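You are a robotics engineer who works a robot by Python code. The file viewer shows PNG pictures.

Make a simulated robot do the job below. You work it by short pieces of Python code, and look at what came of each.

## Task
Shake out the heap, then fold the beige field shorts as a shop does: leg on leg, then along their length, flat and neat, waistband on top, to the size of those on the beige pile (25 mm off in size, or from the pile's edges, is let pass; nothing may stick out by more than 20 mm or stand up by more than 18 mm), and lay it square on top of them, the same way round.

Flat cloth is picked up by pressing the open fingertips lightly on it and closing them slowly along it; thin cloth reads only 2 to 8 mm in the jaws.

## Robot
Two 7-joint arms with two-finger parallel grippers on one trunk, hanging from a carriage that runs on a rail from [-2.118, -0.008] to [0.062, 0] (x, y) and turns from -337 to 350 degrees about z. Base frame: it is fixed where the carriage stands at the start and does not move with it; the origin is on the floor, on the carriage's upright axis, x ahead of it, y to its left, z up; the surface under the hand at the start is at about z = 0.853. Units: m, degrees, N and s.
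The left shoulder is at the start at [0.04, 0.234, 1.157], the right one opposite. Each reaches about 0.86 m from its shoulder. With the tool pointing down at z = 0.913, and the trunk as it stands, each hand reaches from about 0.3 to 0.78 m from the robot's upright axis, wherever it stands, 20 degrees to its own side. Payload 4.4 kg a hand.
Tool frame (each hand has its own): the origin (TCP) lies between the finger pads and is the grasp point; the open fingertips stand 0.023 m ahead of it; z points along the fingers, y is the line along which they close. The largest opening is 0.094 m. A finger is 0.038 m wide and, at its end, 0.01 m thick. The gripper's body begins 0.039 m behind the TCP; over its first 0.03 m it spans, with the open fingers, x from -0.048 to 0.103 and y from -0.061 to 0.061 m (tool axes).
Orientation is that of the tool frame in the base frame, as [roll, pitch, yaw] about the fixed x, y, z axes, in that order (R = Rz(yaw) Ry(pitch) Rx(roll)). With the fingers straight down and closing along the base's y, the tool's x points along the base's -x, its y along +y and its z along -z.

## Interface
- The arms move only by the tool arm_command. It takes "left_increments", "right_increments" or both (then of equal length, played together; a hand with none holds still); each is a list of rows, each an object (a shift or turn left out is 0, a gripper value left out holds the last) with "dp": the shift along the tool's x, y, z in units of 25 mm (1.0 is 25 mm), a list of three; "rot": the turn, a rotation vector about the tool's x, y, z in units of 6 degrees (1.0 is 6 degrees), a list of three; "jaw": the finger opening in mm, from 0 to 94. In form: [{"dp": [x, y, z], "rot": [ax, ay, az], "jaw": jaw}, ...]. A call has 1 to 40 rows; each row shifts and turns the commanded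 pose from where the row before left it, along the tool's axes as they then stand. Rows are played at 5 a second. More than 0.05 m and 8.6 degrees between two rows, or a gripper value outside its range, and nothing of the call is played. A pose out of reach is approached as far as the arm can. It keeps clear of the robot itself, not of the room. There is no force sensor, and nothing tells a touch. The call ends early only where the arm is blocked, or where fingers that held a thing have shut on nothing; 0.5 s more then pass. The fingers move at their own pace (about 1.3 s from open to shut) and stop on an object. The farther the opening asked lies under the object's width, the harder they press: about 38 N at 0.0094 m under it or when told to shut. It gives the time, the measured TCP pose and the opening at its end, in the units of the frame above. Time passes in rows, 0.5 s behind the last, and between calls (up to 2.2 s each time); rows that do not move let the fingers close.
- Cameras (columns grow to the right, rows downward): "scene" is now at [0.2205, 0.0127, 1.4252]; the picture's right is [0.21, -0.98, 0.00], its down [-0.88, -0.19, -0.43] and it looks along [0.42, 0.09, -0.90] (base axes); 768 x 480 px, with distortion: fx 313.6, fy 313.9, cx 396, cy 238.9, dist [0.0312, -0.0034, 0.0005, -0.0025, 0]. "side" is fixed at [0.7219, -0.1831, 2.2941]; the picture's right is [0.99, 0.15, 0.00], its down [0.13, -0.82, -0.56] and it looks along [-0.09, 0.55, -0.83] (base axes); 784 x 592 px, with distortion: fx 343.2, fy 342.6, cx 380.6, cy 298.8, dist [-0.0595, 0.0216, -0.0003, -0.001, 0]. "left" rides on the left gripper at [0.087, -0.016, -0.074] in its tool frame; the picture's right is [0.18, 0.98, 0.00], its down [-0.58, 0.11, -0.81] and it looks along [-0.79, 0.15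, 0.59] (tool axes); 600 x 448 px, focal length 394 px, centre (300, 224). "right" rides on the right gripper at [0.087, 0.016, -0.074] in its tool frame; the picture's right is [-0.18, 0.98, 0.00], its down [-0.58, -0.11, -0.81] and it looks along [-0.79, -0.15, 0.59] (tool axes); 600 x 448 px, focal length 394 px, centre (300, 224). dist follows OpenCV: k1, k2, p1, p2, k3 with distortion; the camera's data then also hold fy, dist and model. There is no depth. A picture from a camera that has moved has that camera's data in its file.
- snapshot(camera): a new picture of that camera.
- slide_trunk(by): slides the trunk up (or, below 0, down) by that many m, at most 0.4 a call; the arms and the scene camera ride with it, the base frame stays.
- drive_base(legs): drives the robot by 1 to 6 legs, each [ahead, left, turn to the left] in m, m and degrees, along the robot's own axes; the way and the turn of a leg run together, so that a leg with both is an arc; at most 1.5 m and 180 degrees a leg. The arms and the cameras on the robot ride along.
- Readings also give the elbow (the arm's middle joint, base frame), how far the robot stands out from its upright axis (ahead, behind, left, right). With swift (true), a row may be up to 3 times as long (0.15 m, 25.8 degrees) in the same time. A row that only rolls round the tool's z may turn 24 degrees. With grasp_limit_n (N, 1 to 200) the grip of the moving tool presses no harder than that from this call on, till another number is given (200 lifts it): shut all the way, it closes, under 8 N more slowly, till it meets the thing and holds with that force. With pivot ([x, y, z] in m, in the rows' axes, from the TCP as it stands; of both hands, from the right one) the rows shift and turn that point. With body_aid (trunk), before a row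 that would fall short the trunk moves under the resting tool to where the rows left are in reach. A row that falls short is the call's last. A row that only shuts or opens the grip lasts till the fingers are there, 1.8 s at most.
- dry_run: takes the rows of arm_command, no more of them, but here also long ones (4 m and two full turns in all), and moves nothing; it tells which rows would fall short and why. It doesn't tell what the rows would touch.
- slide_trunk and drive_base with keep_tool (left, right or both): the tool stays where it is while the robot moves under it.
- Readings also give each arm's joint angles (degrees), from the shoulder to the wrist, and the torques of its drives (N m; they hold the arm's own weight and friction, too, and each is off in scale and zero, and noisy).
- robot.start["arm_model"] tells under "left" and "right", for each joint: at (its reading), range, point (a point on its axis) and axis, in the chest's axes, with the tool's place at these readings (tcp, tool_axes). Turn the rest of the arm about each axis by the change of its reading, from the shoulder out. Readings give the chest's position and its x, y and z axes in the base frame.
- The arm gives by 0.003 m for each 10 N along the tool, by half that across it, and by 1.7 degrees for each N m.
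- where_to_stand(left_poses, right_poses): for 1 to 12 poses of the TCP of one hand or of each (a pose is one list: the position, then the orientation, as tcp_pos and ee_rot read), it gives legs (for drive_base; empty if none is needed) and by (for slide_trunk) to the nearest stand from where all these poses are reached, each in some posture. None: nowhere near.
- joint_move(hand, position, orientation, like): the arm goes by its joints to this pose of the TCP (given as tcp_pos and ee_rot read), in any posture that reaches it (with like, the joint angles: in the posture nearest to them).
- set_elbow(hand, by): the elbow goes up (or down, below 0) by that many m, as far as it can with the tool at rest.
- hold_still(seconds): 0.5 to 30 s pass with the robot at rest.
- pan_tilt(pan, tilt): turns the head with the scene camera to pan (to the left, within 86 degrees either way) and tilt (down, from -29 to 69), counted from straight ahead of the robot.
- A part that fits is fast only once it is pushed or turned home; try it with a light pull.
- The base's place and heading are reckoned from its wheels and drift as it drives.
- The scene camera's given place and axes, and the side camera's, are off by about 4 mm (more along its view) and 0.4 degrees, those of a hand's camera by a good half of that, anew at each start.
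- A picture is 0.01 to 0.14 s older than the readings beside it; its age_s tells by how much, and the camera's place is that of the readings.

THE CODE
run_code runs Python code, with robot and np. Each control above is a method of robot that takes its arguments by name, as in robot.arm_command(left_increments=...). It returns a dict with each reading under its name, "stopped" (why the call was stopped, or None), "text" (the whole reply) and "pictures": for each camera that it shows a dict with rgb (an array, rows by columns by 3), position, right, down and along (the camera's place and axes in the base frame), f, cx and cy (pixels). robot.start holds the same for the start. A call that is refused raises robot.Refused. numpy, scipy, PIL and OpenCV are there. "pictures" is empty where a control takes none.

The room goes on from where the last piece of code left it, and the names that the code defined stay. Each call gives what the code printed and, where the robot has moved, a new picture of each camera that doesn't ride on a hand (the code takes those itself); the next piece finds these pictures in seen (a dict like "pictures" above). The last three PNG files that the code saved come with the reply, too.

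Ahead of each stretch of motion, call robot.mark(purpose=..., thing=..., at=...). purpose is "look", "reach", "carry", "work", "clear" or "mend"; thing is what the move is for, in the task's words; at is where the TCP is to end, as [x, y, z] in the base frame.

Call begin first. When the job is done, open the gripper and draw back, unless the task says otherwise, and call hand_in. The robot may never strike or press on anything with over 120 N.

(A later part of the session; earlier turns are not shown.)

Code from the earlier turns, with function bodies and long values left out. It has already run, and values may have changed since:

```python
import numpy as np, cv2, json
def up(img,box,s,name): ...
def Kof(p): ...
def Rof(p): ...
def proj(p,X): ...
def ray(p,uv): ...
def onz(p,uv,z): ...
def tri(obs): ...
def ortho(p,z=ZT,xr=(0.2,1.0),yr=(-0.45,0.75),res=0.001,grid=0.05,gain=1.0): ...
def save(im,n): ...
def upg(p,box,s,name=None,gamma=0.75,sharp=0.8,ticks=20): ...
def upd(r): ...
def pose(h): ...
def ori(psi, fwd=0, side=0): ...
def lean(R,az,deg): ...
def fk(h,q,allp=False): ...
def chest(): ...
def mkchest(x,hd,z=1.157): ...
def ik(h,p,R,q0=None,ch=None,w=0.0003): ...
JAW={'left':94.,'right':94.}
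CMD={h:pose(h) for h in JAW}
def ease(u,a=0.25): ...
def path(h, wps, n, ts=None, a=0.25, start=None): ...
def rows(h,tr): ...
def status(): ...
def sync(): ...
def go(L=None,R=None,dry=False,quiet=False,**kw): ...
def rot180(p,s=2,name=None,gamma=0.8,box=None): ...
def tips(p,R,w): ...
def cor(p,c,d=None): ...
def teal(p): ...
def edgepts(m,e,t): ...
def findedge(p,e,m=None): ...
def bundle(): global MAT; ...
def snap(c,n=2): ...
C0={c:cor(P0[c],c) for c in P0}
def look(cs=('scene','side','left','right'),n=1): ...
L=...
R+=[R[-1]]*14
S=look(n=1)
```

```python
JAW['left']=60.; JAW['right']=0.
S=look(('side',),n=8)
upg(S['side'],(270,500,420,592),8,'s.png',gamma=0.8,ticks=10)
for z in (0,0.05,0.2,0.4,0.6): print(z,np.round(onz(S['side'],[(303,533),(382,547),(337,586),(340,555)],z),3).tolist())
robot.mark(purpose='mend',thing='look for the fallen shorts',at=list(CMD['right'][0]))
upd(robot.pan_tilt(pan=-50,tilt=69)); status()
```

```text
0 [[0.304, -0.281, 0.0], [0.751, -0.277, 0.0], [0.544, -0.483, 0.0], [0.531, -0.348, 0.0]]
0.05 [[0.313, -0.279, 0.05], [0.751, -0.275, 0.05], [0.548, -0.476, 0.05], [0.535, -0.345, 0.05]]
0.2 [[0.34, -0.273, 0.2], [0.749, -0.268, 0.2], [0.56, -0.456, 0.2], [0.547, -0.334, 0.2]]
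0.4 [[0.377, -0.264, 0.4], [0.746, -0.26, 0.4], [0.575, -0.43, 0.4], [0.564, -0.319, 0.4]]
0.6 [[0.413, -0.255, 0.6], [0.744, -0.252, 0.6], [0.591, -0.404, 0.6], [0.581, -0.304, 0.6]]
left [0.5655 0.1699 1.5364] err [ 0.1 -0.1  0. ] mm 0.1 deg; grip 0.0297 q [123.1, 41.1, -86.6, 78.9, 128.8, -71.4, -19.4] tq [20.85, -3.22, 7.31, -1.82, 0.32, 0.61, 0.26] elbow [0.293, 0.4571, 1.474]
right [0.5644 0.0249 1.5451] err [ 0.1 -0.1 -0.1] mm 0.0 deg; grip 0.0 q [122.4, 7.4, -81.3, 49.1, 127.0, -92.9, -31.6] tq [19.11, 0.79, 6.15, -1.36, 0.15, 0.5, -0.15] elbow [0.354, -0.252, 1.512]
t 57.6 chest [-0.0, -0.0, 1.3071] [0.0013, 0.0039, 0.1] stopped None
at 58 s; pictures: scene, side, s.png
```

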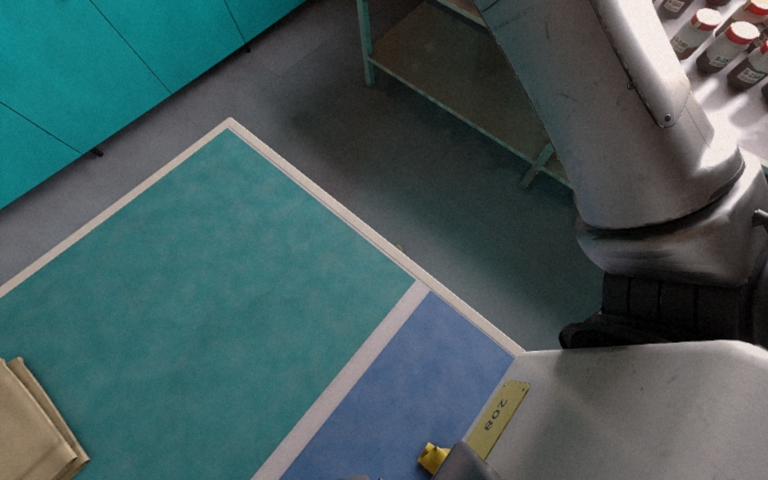

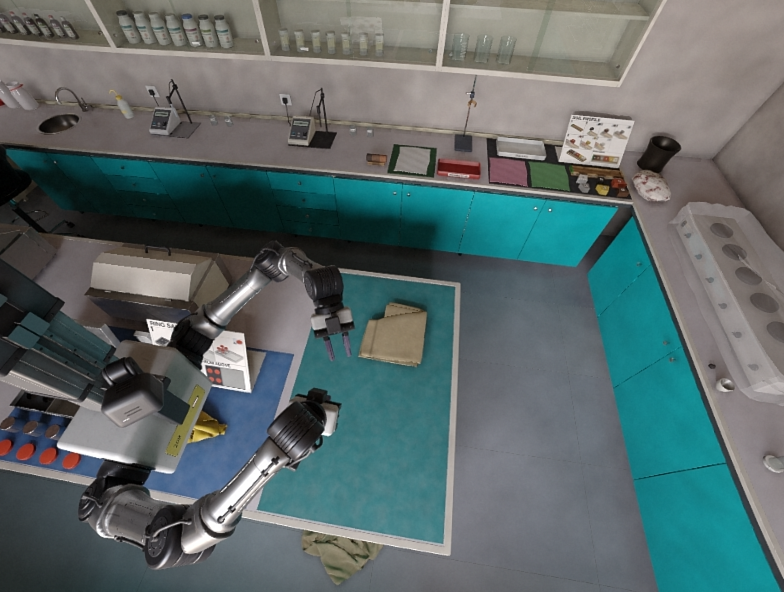

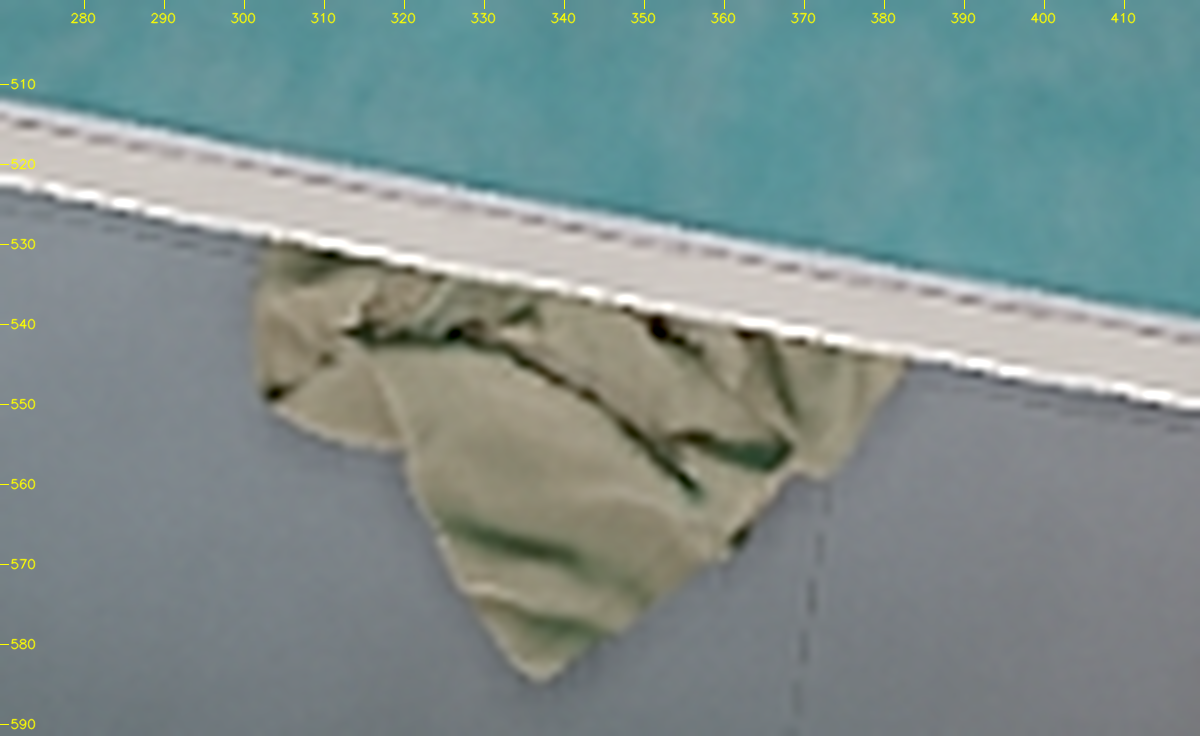

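```python
S=look(('side','scene'),n=6)
upg(S['scene'],(370,220,440,280),12,'a.png',gamma=0.6,ticks=10)
print(tri([(S['side'],(337,585)),(S['scene'],(400,244.5))]))
def plist(p,R): return [float(x) for x in p]+[float(x) for x in R.as_euler('xyz',degrees=True)]
for p in [(0.33,-0.34,0.03),(0.33,-0.34,0.06),(0.33,-0.34,0.1),(0.33,-0.34,0.15),(0.33,-0.34,0.2),(0.33,-0.34,0.3),(0.33,-0.4,0.45)]:
    R=lean(ori(0),-25,16)
    try:
        r=robot.where_to_stand(right_poses=[plist(p,R)]); print(p,r['text'])
    except Exception as e: print(p,e)
upg(S['side'],(0,230,300,540),3.5,'s.png',gamma=0.8,ticks=20);
```

```text
(array([ 0.54464462, -0.47671356,  0.02890718]), [array([-0.2,  0.4]), array([-0.3,  0.2])])
(0.33, -0.34, 0.03) legs: None
by: None
(0.33, -0.34, 0.06) legs: None
by: None
(0.33, -0.34, 0.1) legs: None
by: None
(0.33, -0.34, 0.15) legs: []
by: -0.4
(0.33, -0.34, 0.2) legs: []
by: -0.4
(0.33, -0.34, 0.3) legs: []
by: -0.4
(0.33, -0.4, 0.45) legs: []
by: -0.3
at 58 s; pictures: scene, side, a.png, s.png
```

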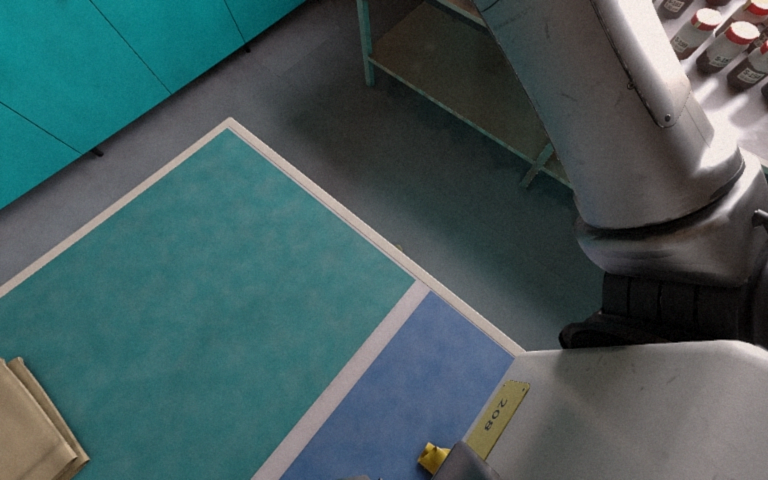

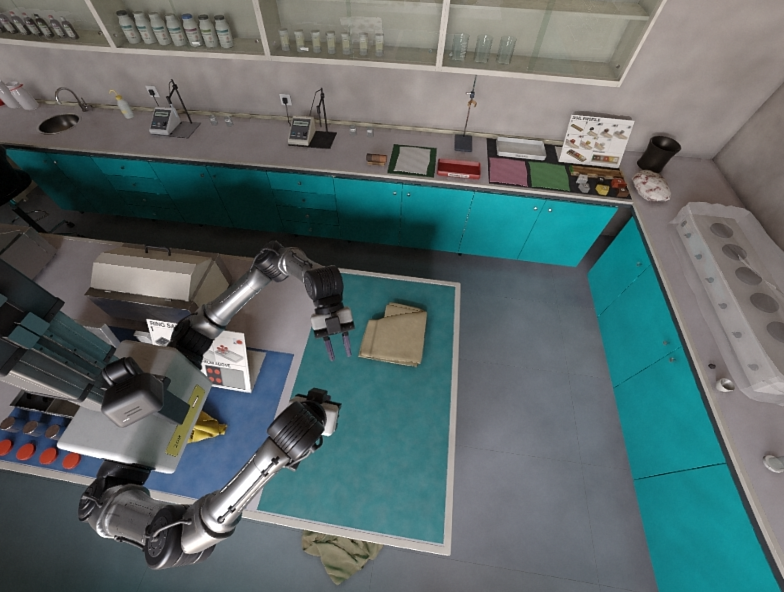

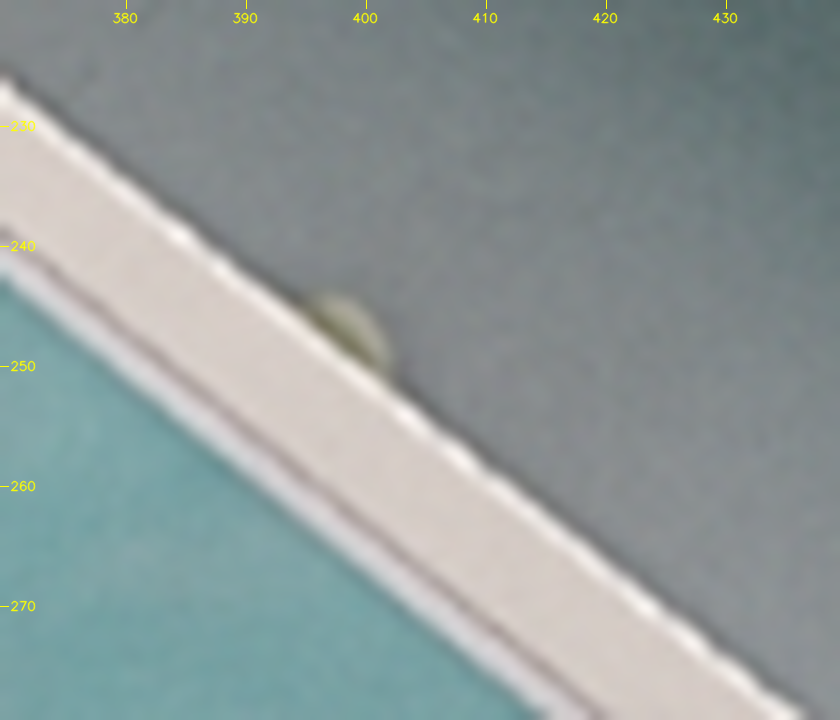

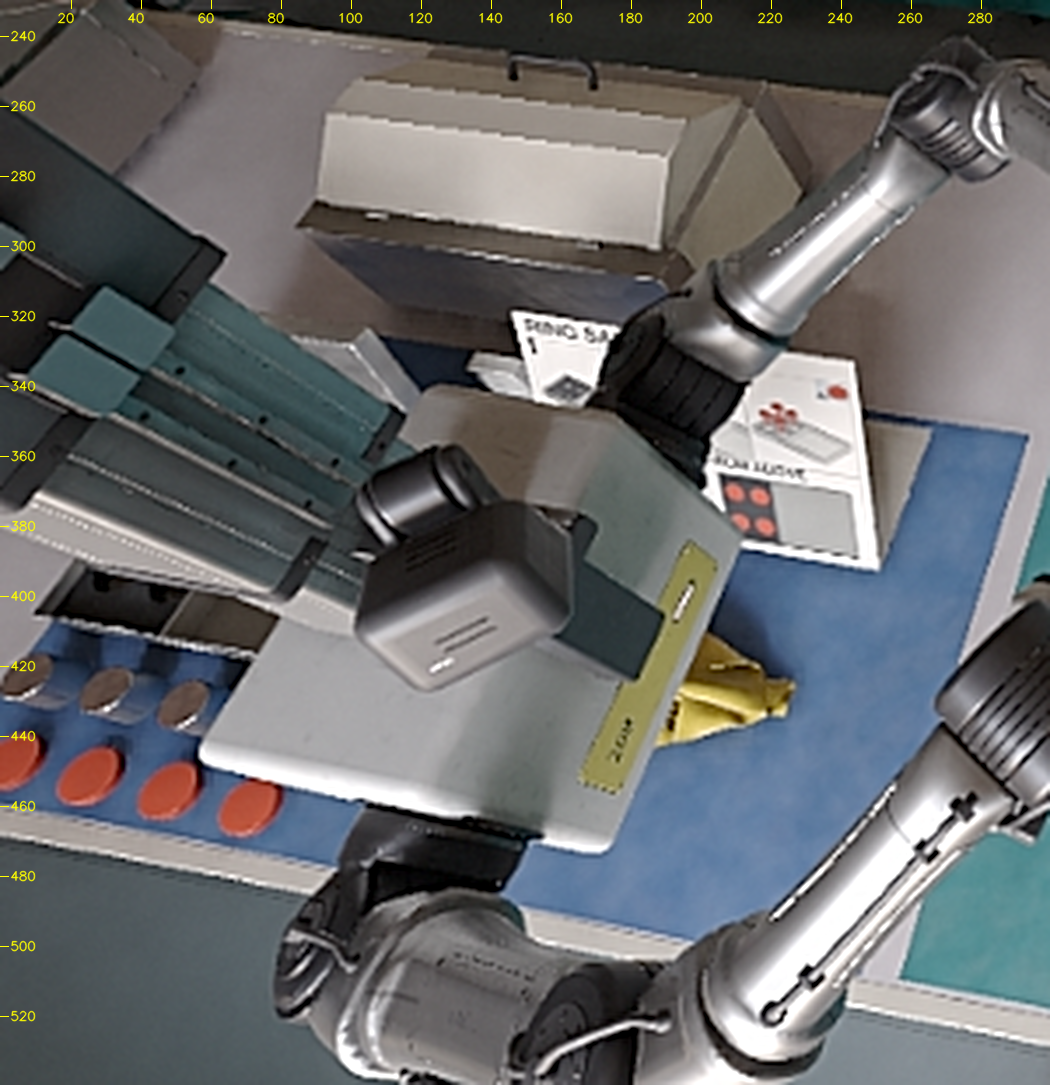

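```python
for n,uv,xs in(('top front right',(141,464),(0.10,0.13,0.16)),('bottom front right',(175,472),(0.10,0.13,0.16)),('top back right',(58,445),(-0.09,)),('bottom front left',(212,385),(0.10,0.13,0.16))):
    v=ray(S['side'],[uv])[0]
    print(n,[np.round(S['side']['position']+v*(x-S['side']['position'][0])/v[0],3).tolist() for x in xs])
print('trunk corner',tri([(S['side'],(175,472)),(S['scene'],(520,352))]))
print('yellow tip',tri([(S['side'],(226,430)),(S['scene'],(424,452))]))
robot.mark(purpose='mend',thing='look for a way to get the fallen shorts back',at=list(CMD['right'][0]))
upd(robot.pan_tilt(pan=-86,tilt=38))
V={}; V['r']=snap('scene',4); upg(V['r'],(0,0,768,480),2,'a.png',gamma=0.7,ticks=50);
```

```text
top front right [[0.1, -0.149, 1.349], [0.13, -0.15, 1.395], [0.16, -0.152, 1.44]]
bottom front right [[0.1, -0.146, 1.178], [0.13, -0.147, 1.232], [0.16, -0.149, 1.285]]
top back right [[-0.09, -0.146, 1.408]]
bottom front left [[0.1, 0.128, 1.181], [0.13, 0.113, 1.234], [0.16, 0.098, 1.288]]
trunk corner (array([ 0.0870545 , -0.14584294,  1.15670577]), [array([-0.5,  0.2]), array([-1.2,  0.1])])
yellow tip (array([0.04811487, 0.04984094, 0.84247261]), [array([ 0.1, -0.1]), array([ 0.2, -0.2])])
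at 59 s; pictures: scene, side, a.png
```

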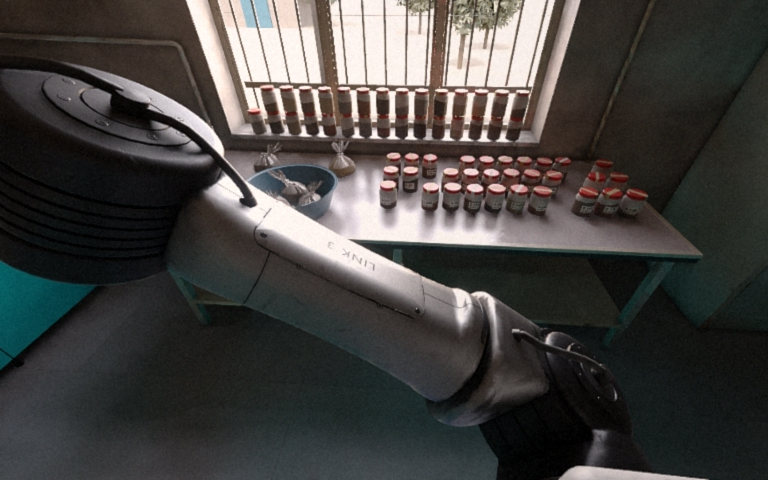

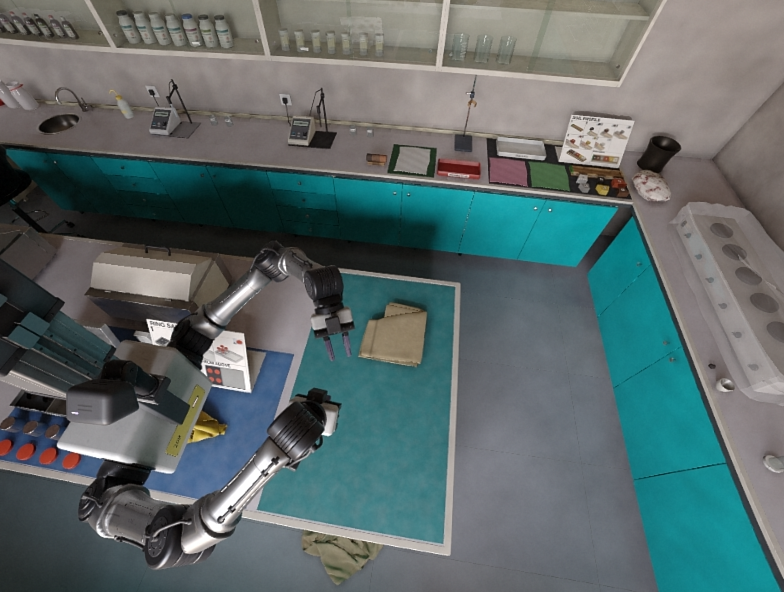

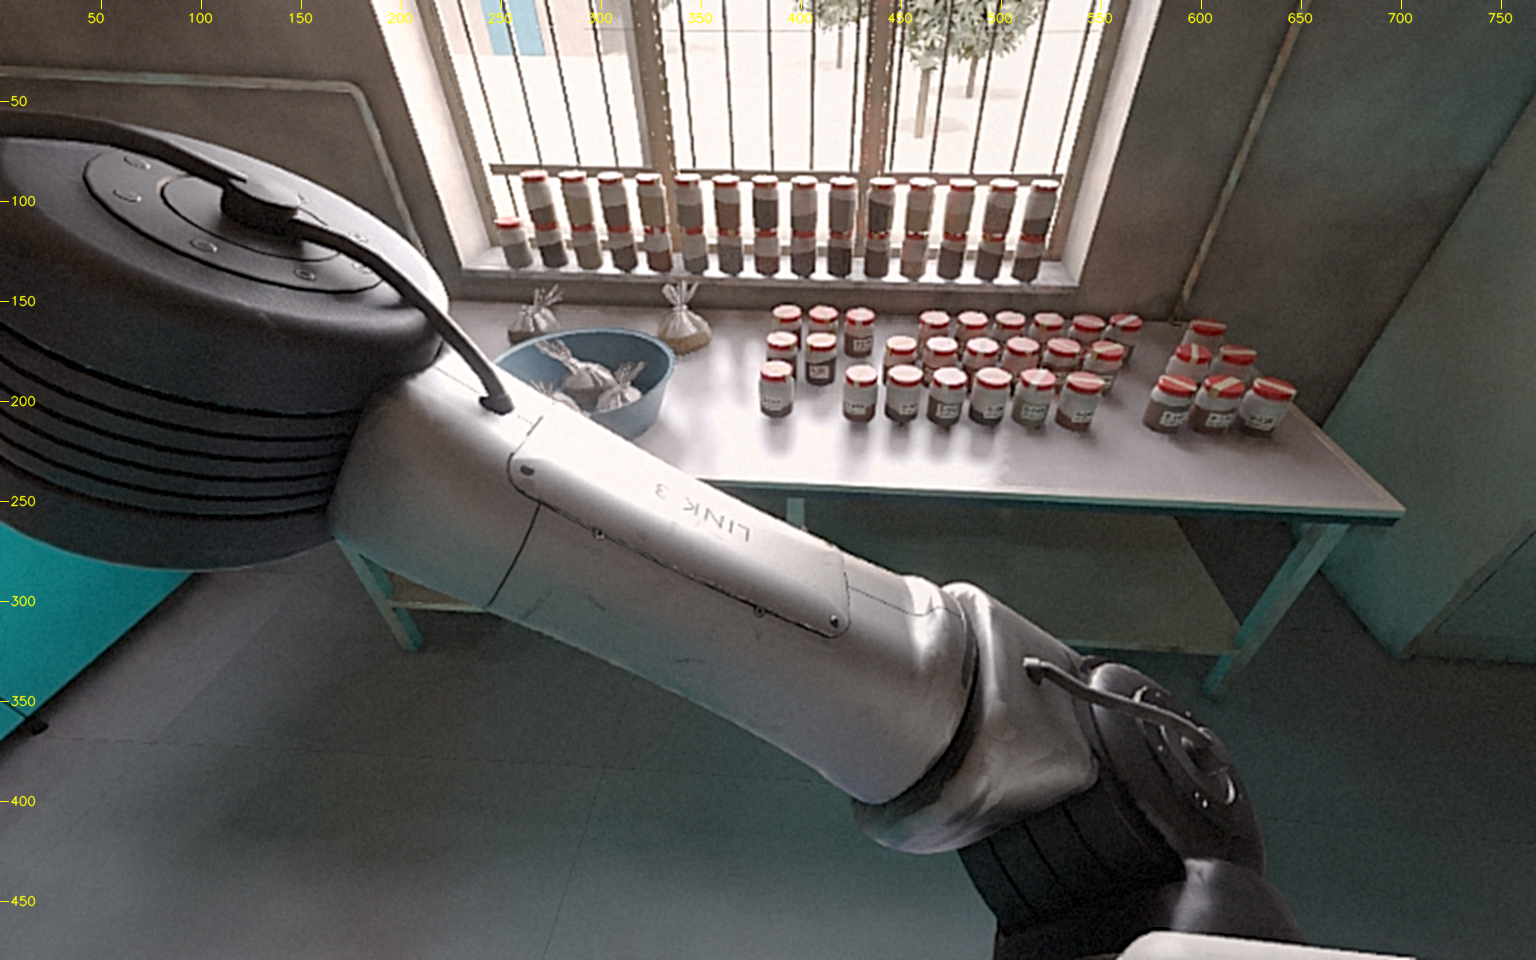

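```python
robot.mark(purpose='mend',thing='look for something long to lift the fallen shorts with',at=list(CMD['right'][0]))
upd(robot.pan_tilt(pan=86,tilt=55))
V['l']=snap('scene',4); upg(V['l'],(0,0,768,480),2,'a.png',gamma=0.7,ticks=50)
upg(C0['side'],(0,200,260,500),4,'s.png',gamma=0.8,ticks=20);
```

```text
at 62 s; pictures: scene, side, a.png, s.png
```

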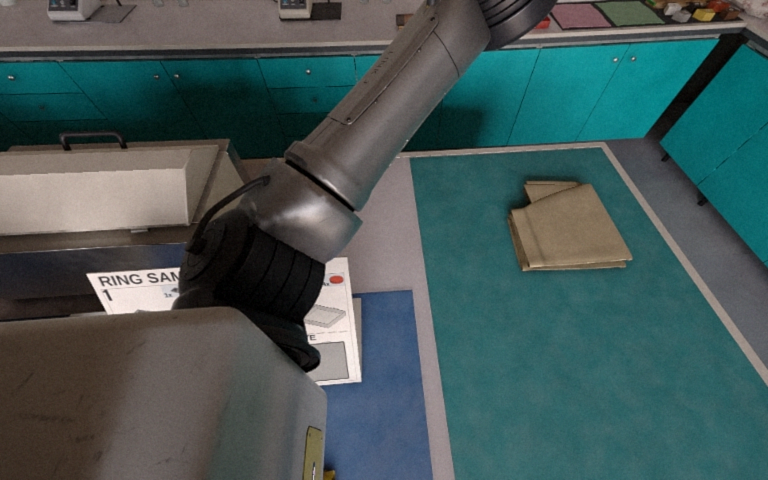

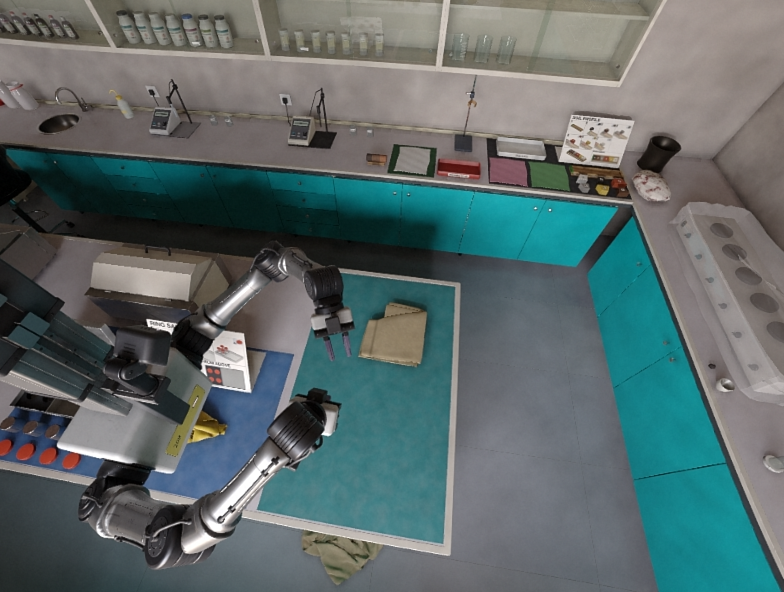

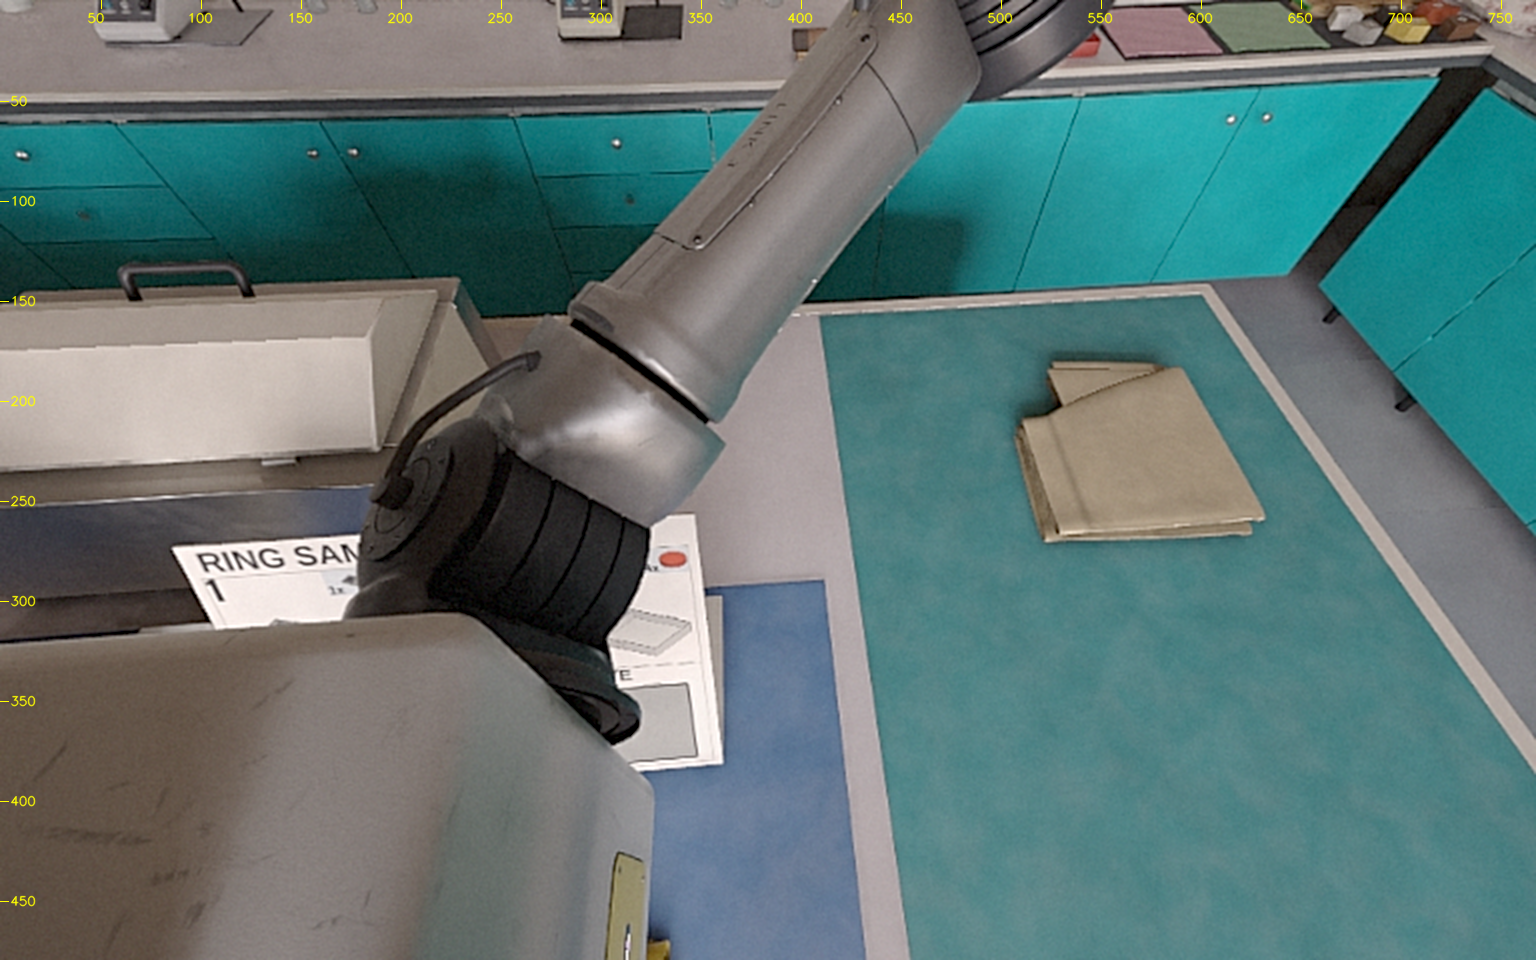

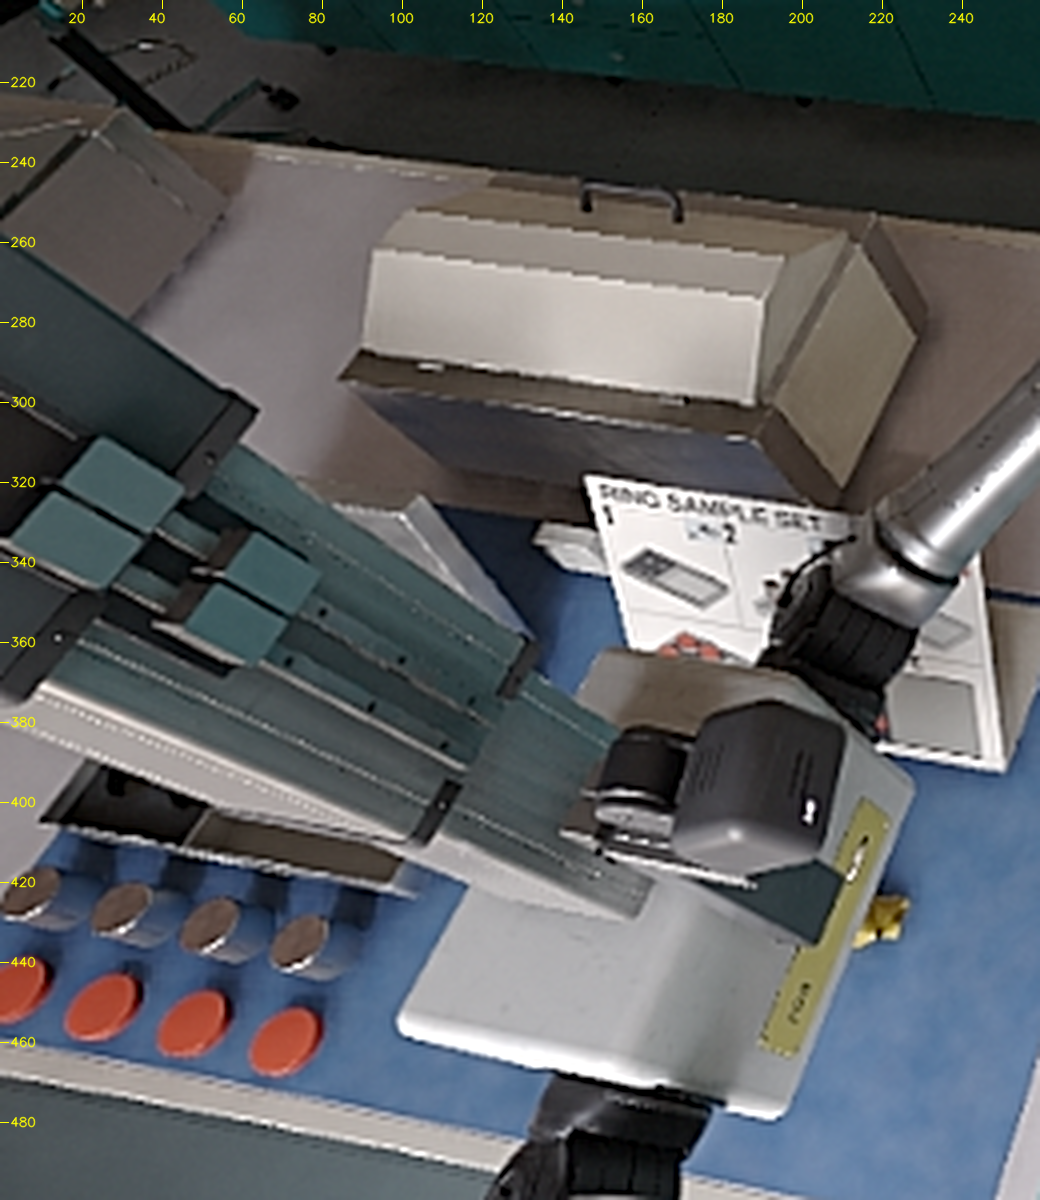

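```python
sync(); JAW['left']=30.
R=path('right',[((0.50,-0.25,1.48),ori(120,22),94),((0.40,-0.50,1.40),ori(160,14),94)],18)
r=go(None,R,dry=True); print(ik('right',R[-1][0],R[-1][1]))
if 'every row' in r['text']:
    robot.mark(purpose='mend',thing='look for something long to lift the fallen shorts with',at=[0.40,-0.50,1.40])
    go(None,R)
    V['h1']=snap('right',4)
    save(cv2.resize(np.ascontiguousarray(((V['h1']['rgb'][::-1,::-1]/255.)**0.75*255).astype(np.uint8))[150:],None,fx=2.5,fy=2.5,interpolation=cv2.INTER_CUBIC),'r.png')
```

```text
right 18 rows; max step mm 42.4 deg 6.1
every row is in reach
(array([ 160.79963092,   63.66964007, -145.        ,   89.09365209,
        123.58684395, -113.        , -143.06966231]), np.float64(0.0035507459106349135), np.float64(1.279513016180499))
left [0.5655 0.1701 1.5362] err [ 0.   0.1 -0.2] mm 0.1 deg; grip 0.0297 q [123.0, 41.2, -86.6, 79.0, 128.7, -71.3, -19.4] tq [20.66, -3.64, 7.33, -2.36, 0.37, 0.61, 0.05] elbow [0.293, 0.4571, 1.474]
right [ 0.3998 -0.5003  1.4004] err [-0.2 -0.3  0.4] mm 0.3 deg; grip 0.0939 q [159.4, 64.3, -142.9, 88.5, 123.3, -115.2, -142.8] tq [11.28, -14.85, 7.74, -2.6, -0.07, 0.02, -0.12] elbow [0.126, -0.564, 1.467]
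t 66.0 chest [-0.0001, -0.0, 1.3079] [0.0013, 0.0039, 0.1] stopped None
at 66 s; pictures: scene, side, r.png
```

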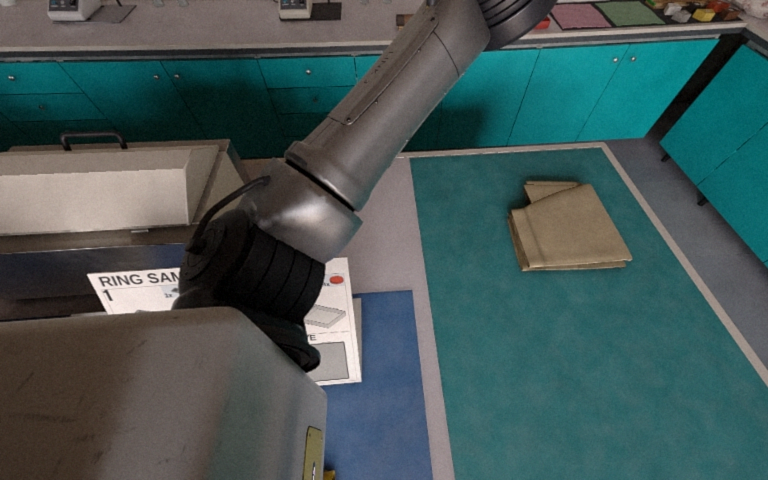

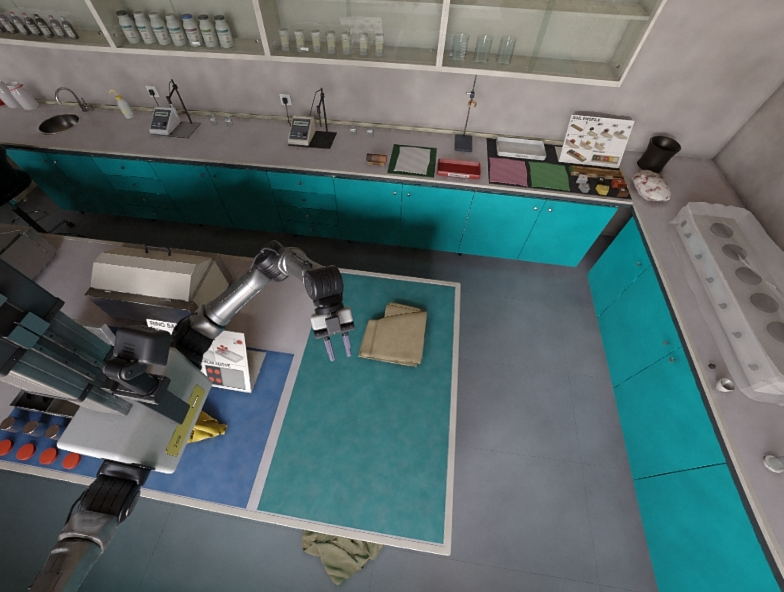

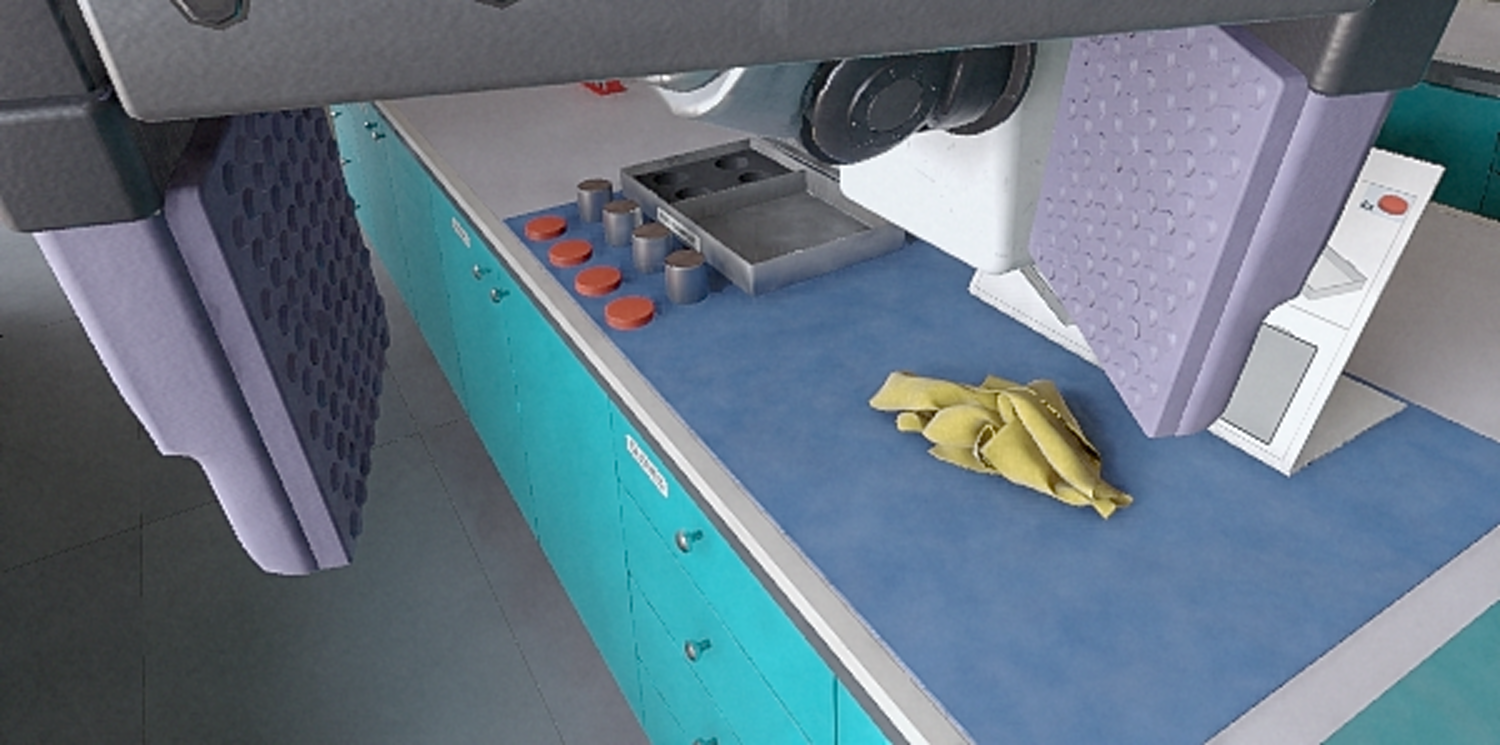

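```python
print('box handle',tri([(V['l'],(92,133)),(C0['side'],(158,246))]))
print('box corner',tri([(V['l'],(229,139)),(C0['side'],(219,254))]))
print('sign top left',tri([(V['l'],(87,273)),(C0['side'],(146,318.5))]))
print('sign top right',tri([(V['l'],(347,257)),(S['side'],(243.5,333))]))
print('sign foot right',tri([(V['l'],(361,381)),(S['side'],(250.5,392.5))]))
```

```text
box handle (array([-0.48970554,  0.74717952,  1.11134392]), [array([0.9, 0.1]), array([-0.4, -0. ])])
box corner (array([-0.22488432,  0.79498963,  1.04639202]), [array([0.7, 0.3]), array([-0.3, -0.2])])
sign top left (array([-0.3200456 ,  0.36201426,  1.12110358]), [array([ 0.2, -0.1]), array([-0.1,  0. ])])
sign top right (array([0.09816721, 0.36532566, 1.1153555 ]), [array([-0.1, -0.3]), array([0. , 0.1])])
sign foot right (array([0.09843306, 0.21311606, 0.85713826]), [array([ 0. , -0.2]), array([-0.1,  0.1])])
at 66 s; pictures: none, as the robot has not moved
```

```python
robot.mark(purpose='mend',thing='look for something long to lift the fallen shorts with',at=[0.38,0.52,1.40])
upd(robot.drive_base(legs=[[0,0,105]])); sync()
upd(robot.pan_tilt(pan=70,tilt=30)); status()
V['b']=snap('scene',4); upg(V['b'],(0,0,768,480),2,'a.png',gamma=0.7,ticks=50);
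```

```text
left [-0.3085  0.5035  1.5364] err [0.5 0.2 0. ] mm 0.1 deg; grip 0.0297 q [123.0, 41.2, -86.6, 79.0, 128.7, -71.3, -19.4] tq [21.02, -3.03, 7.42, -1.56, 0.36, 0.62, 0.14] elbow [-0.517, 0.166, 1.474]
right [0.3816 0.5143 1.4008] err [ 0.6 -0.3  0.1] mm 0.2 deg; grip 0.0939 q [159.4, 64.2, -142.9, 88.5, 123.3, -115.2, -142.7] tq [11.11, -15.03, 7.52, -2.69, 0.04, 0.05, -0.2] elbow [0.513, 0.266, 1.467]
t 72.0 chest [0.0, -0.0, 1.3079] [0.002, -0.001, 104.7] stopped None
at 72 s; pictures: scene, side, a.png
```

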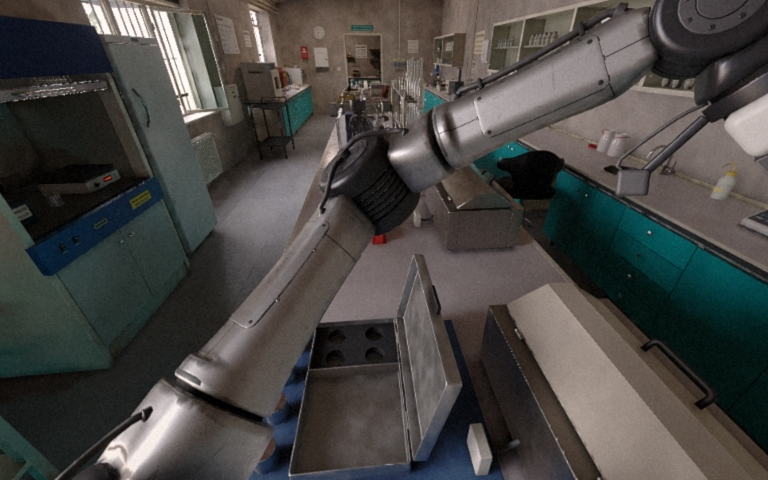

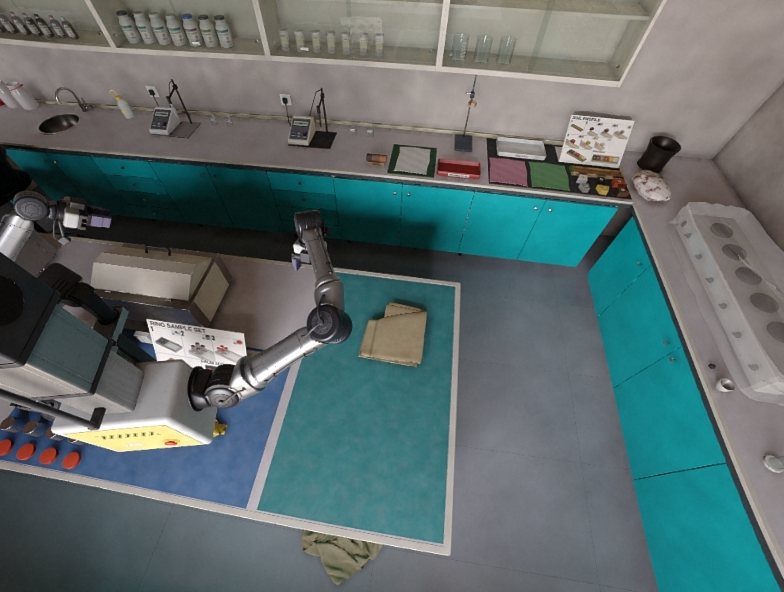

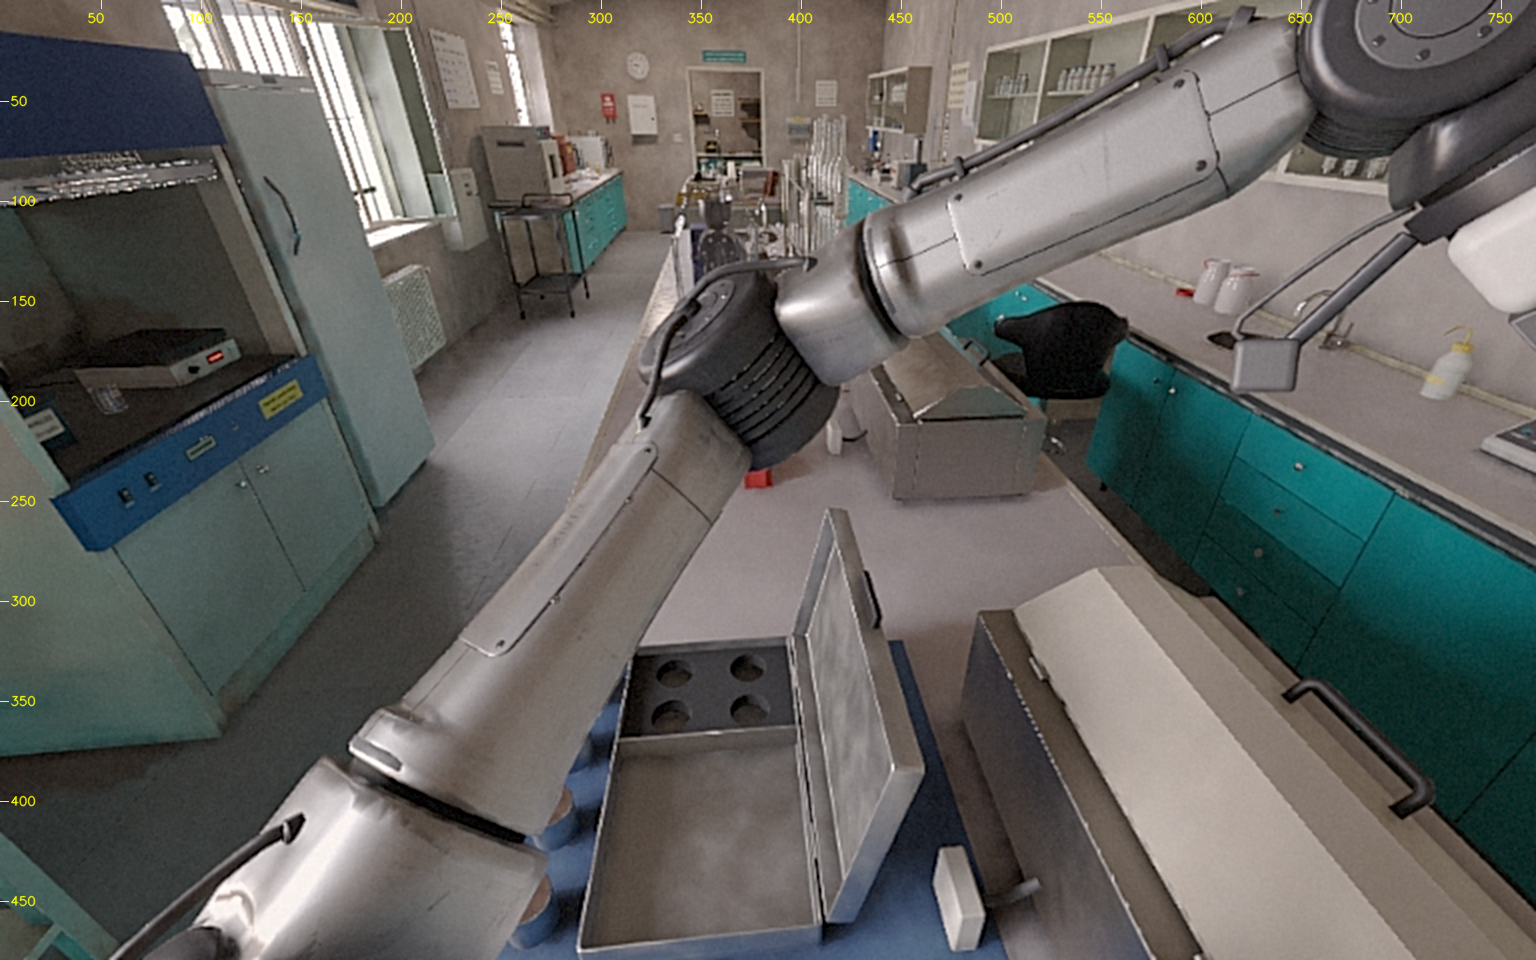

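```python
robot.mark(purpose='mend',thing='look for something long to lift the fallen shorts with',at=[-0.40,0.50,1.40])
upd(robot.drive_base(legs=[[0,0,50]])); sync()
upd(robot.pan_tilt(pan=20,tilt=22)); status()
V['b2']=snap('scene',8); upg(V['b2'],(0,0,768,480),2,'a.png',gamma=0.7,ticks=50);
upg(V['b2'],(270,100,480,300),6,'b.png',gamma=0.7,ticks=20);
```

```text
left [-0.5845  0.0843  1.5364] err [-0.2 -0.2  0.1] mm 0.0 deg; grip 0.0297 q [123.0, 41.2, -86.6, 79.0, 128.7, -71.3, -19.4] tq [20.74, -2.44, 7.06, -1.76, 0.31, 0.6, 0.06] elbow [-0.458, -0.291, 1.474]
right [-0.152   0.6222  1.4008] err [-0.3 -0.1  0.1] mm 0.0 deg; grip 0.0939 q [159.4, 64.2, -142.9, 88.5, 123.3, -115.2, -142.7] tq [11.11, -14.92, 7.6, -2.51, 0.04, 0.06, -0.17] elbow [0.123, 0.564, 1.467]
t 76.3 chest [0.0, 0.0001, 1.3079] [-0.0012, -0.0027, 155.4] stopped None
at 76 s; pictures: scene, side, a.png, b.png
```

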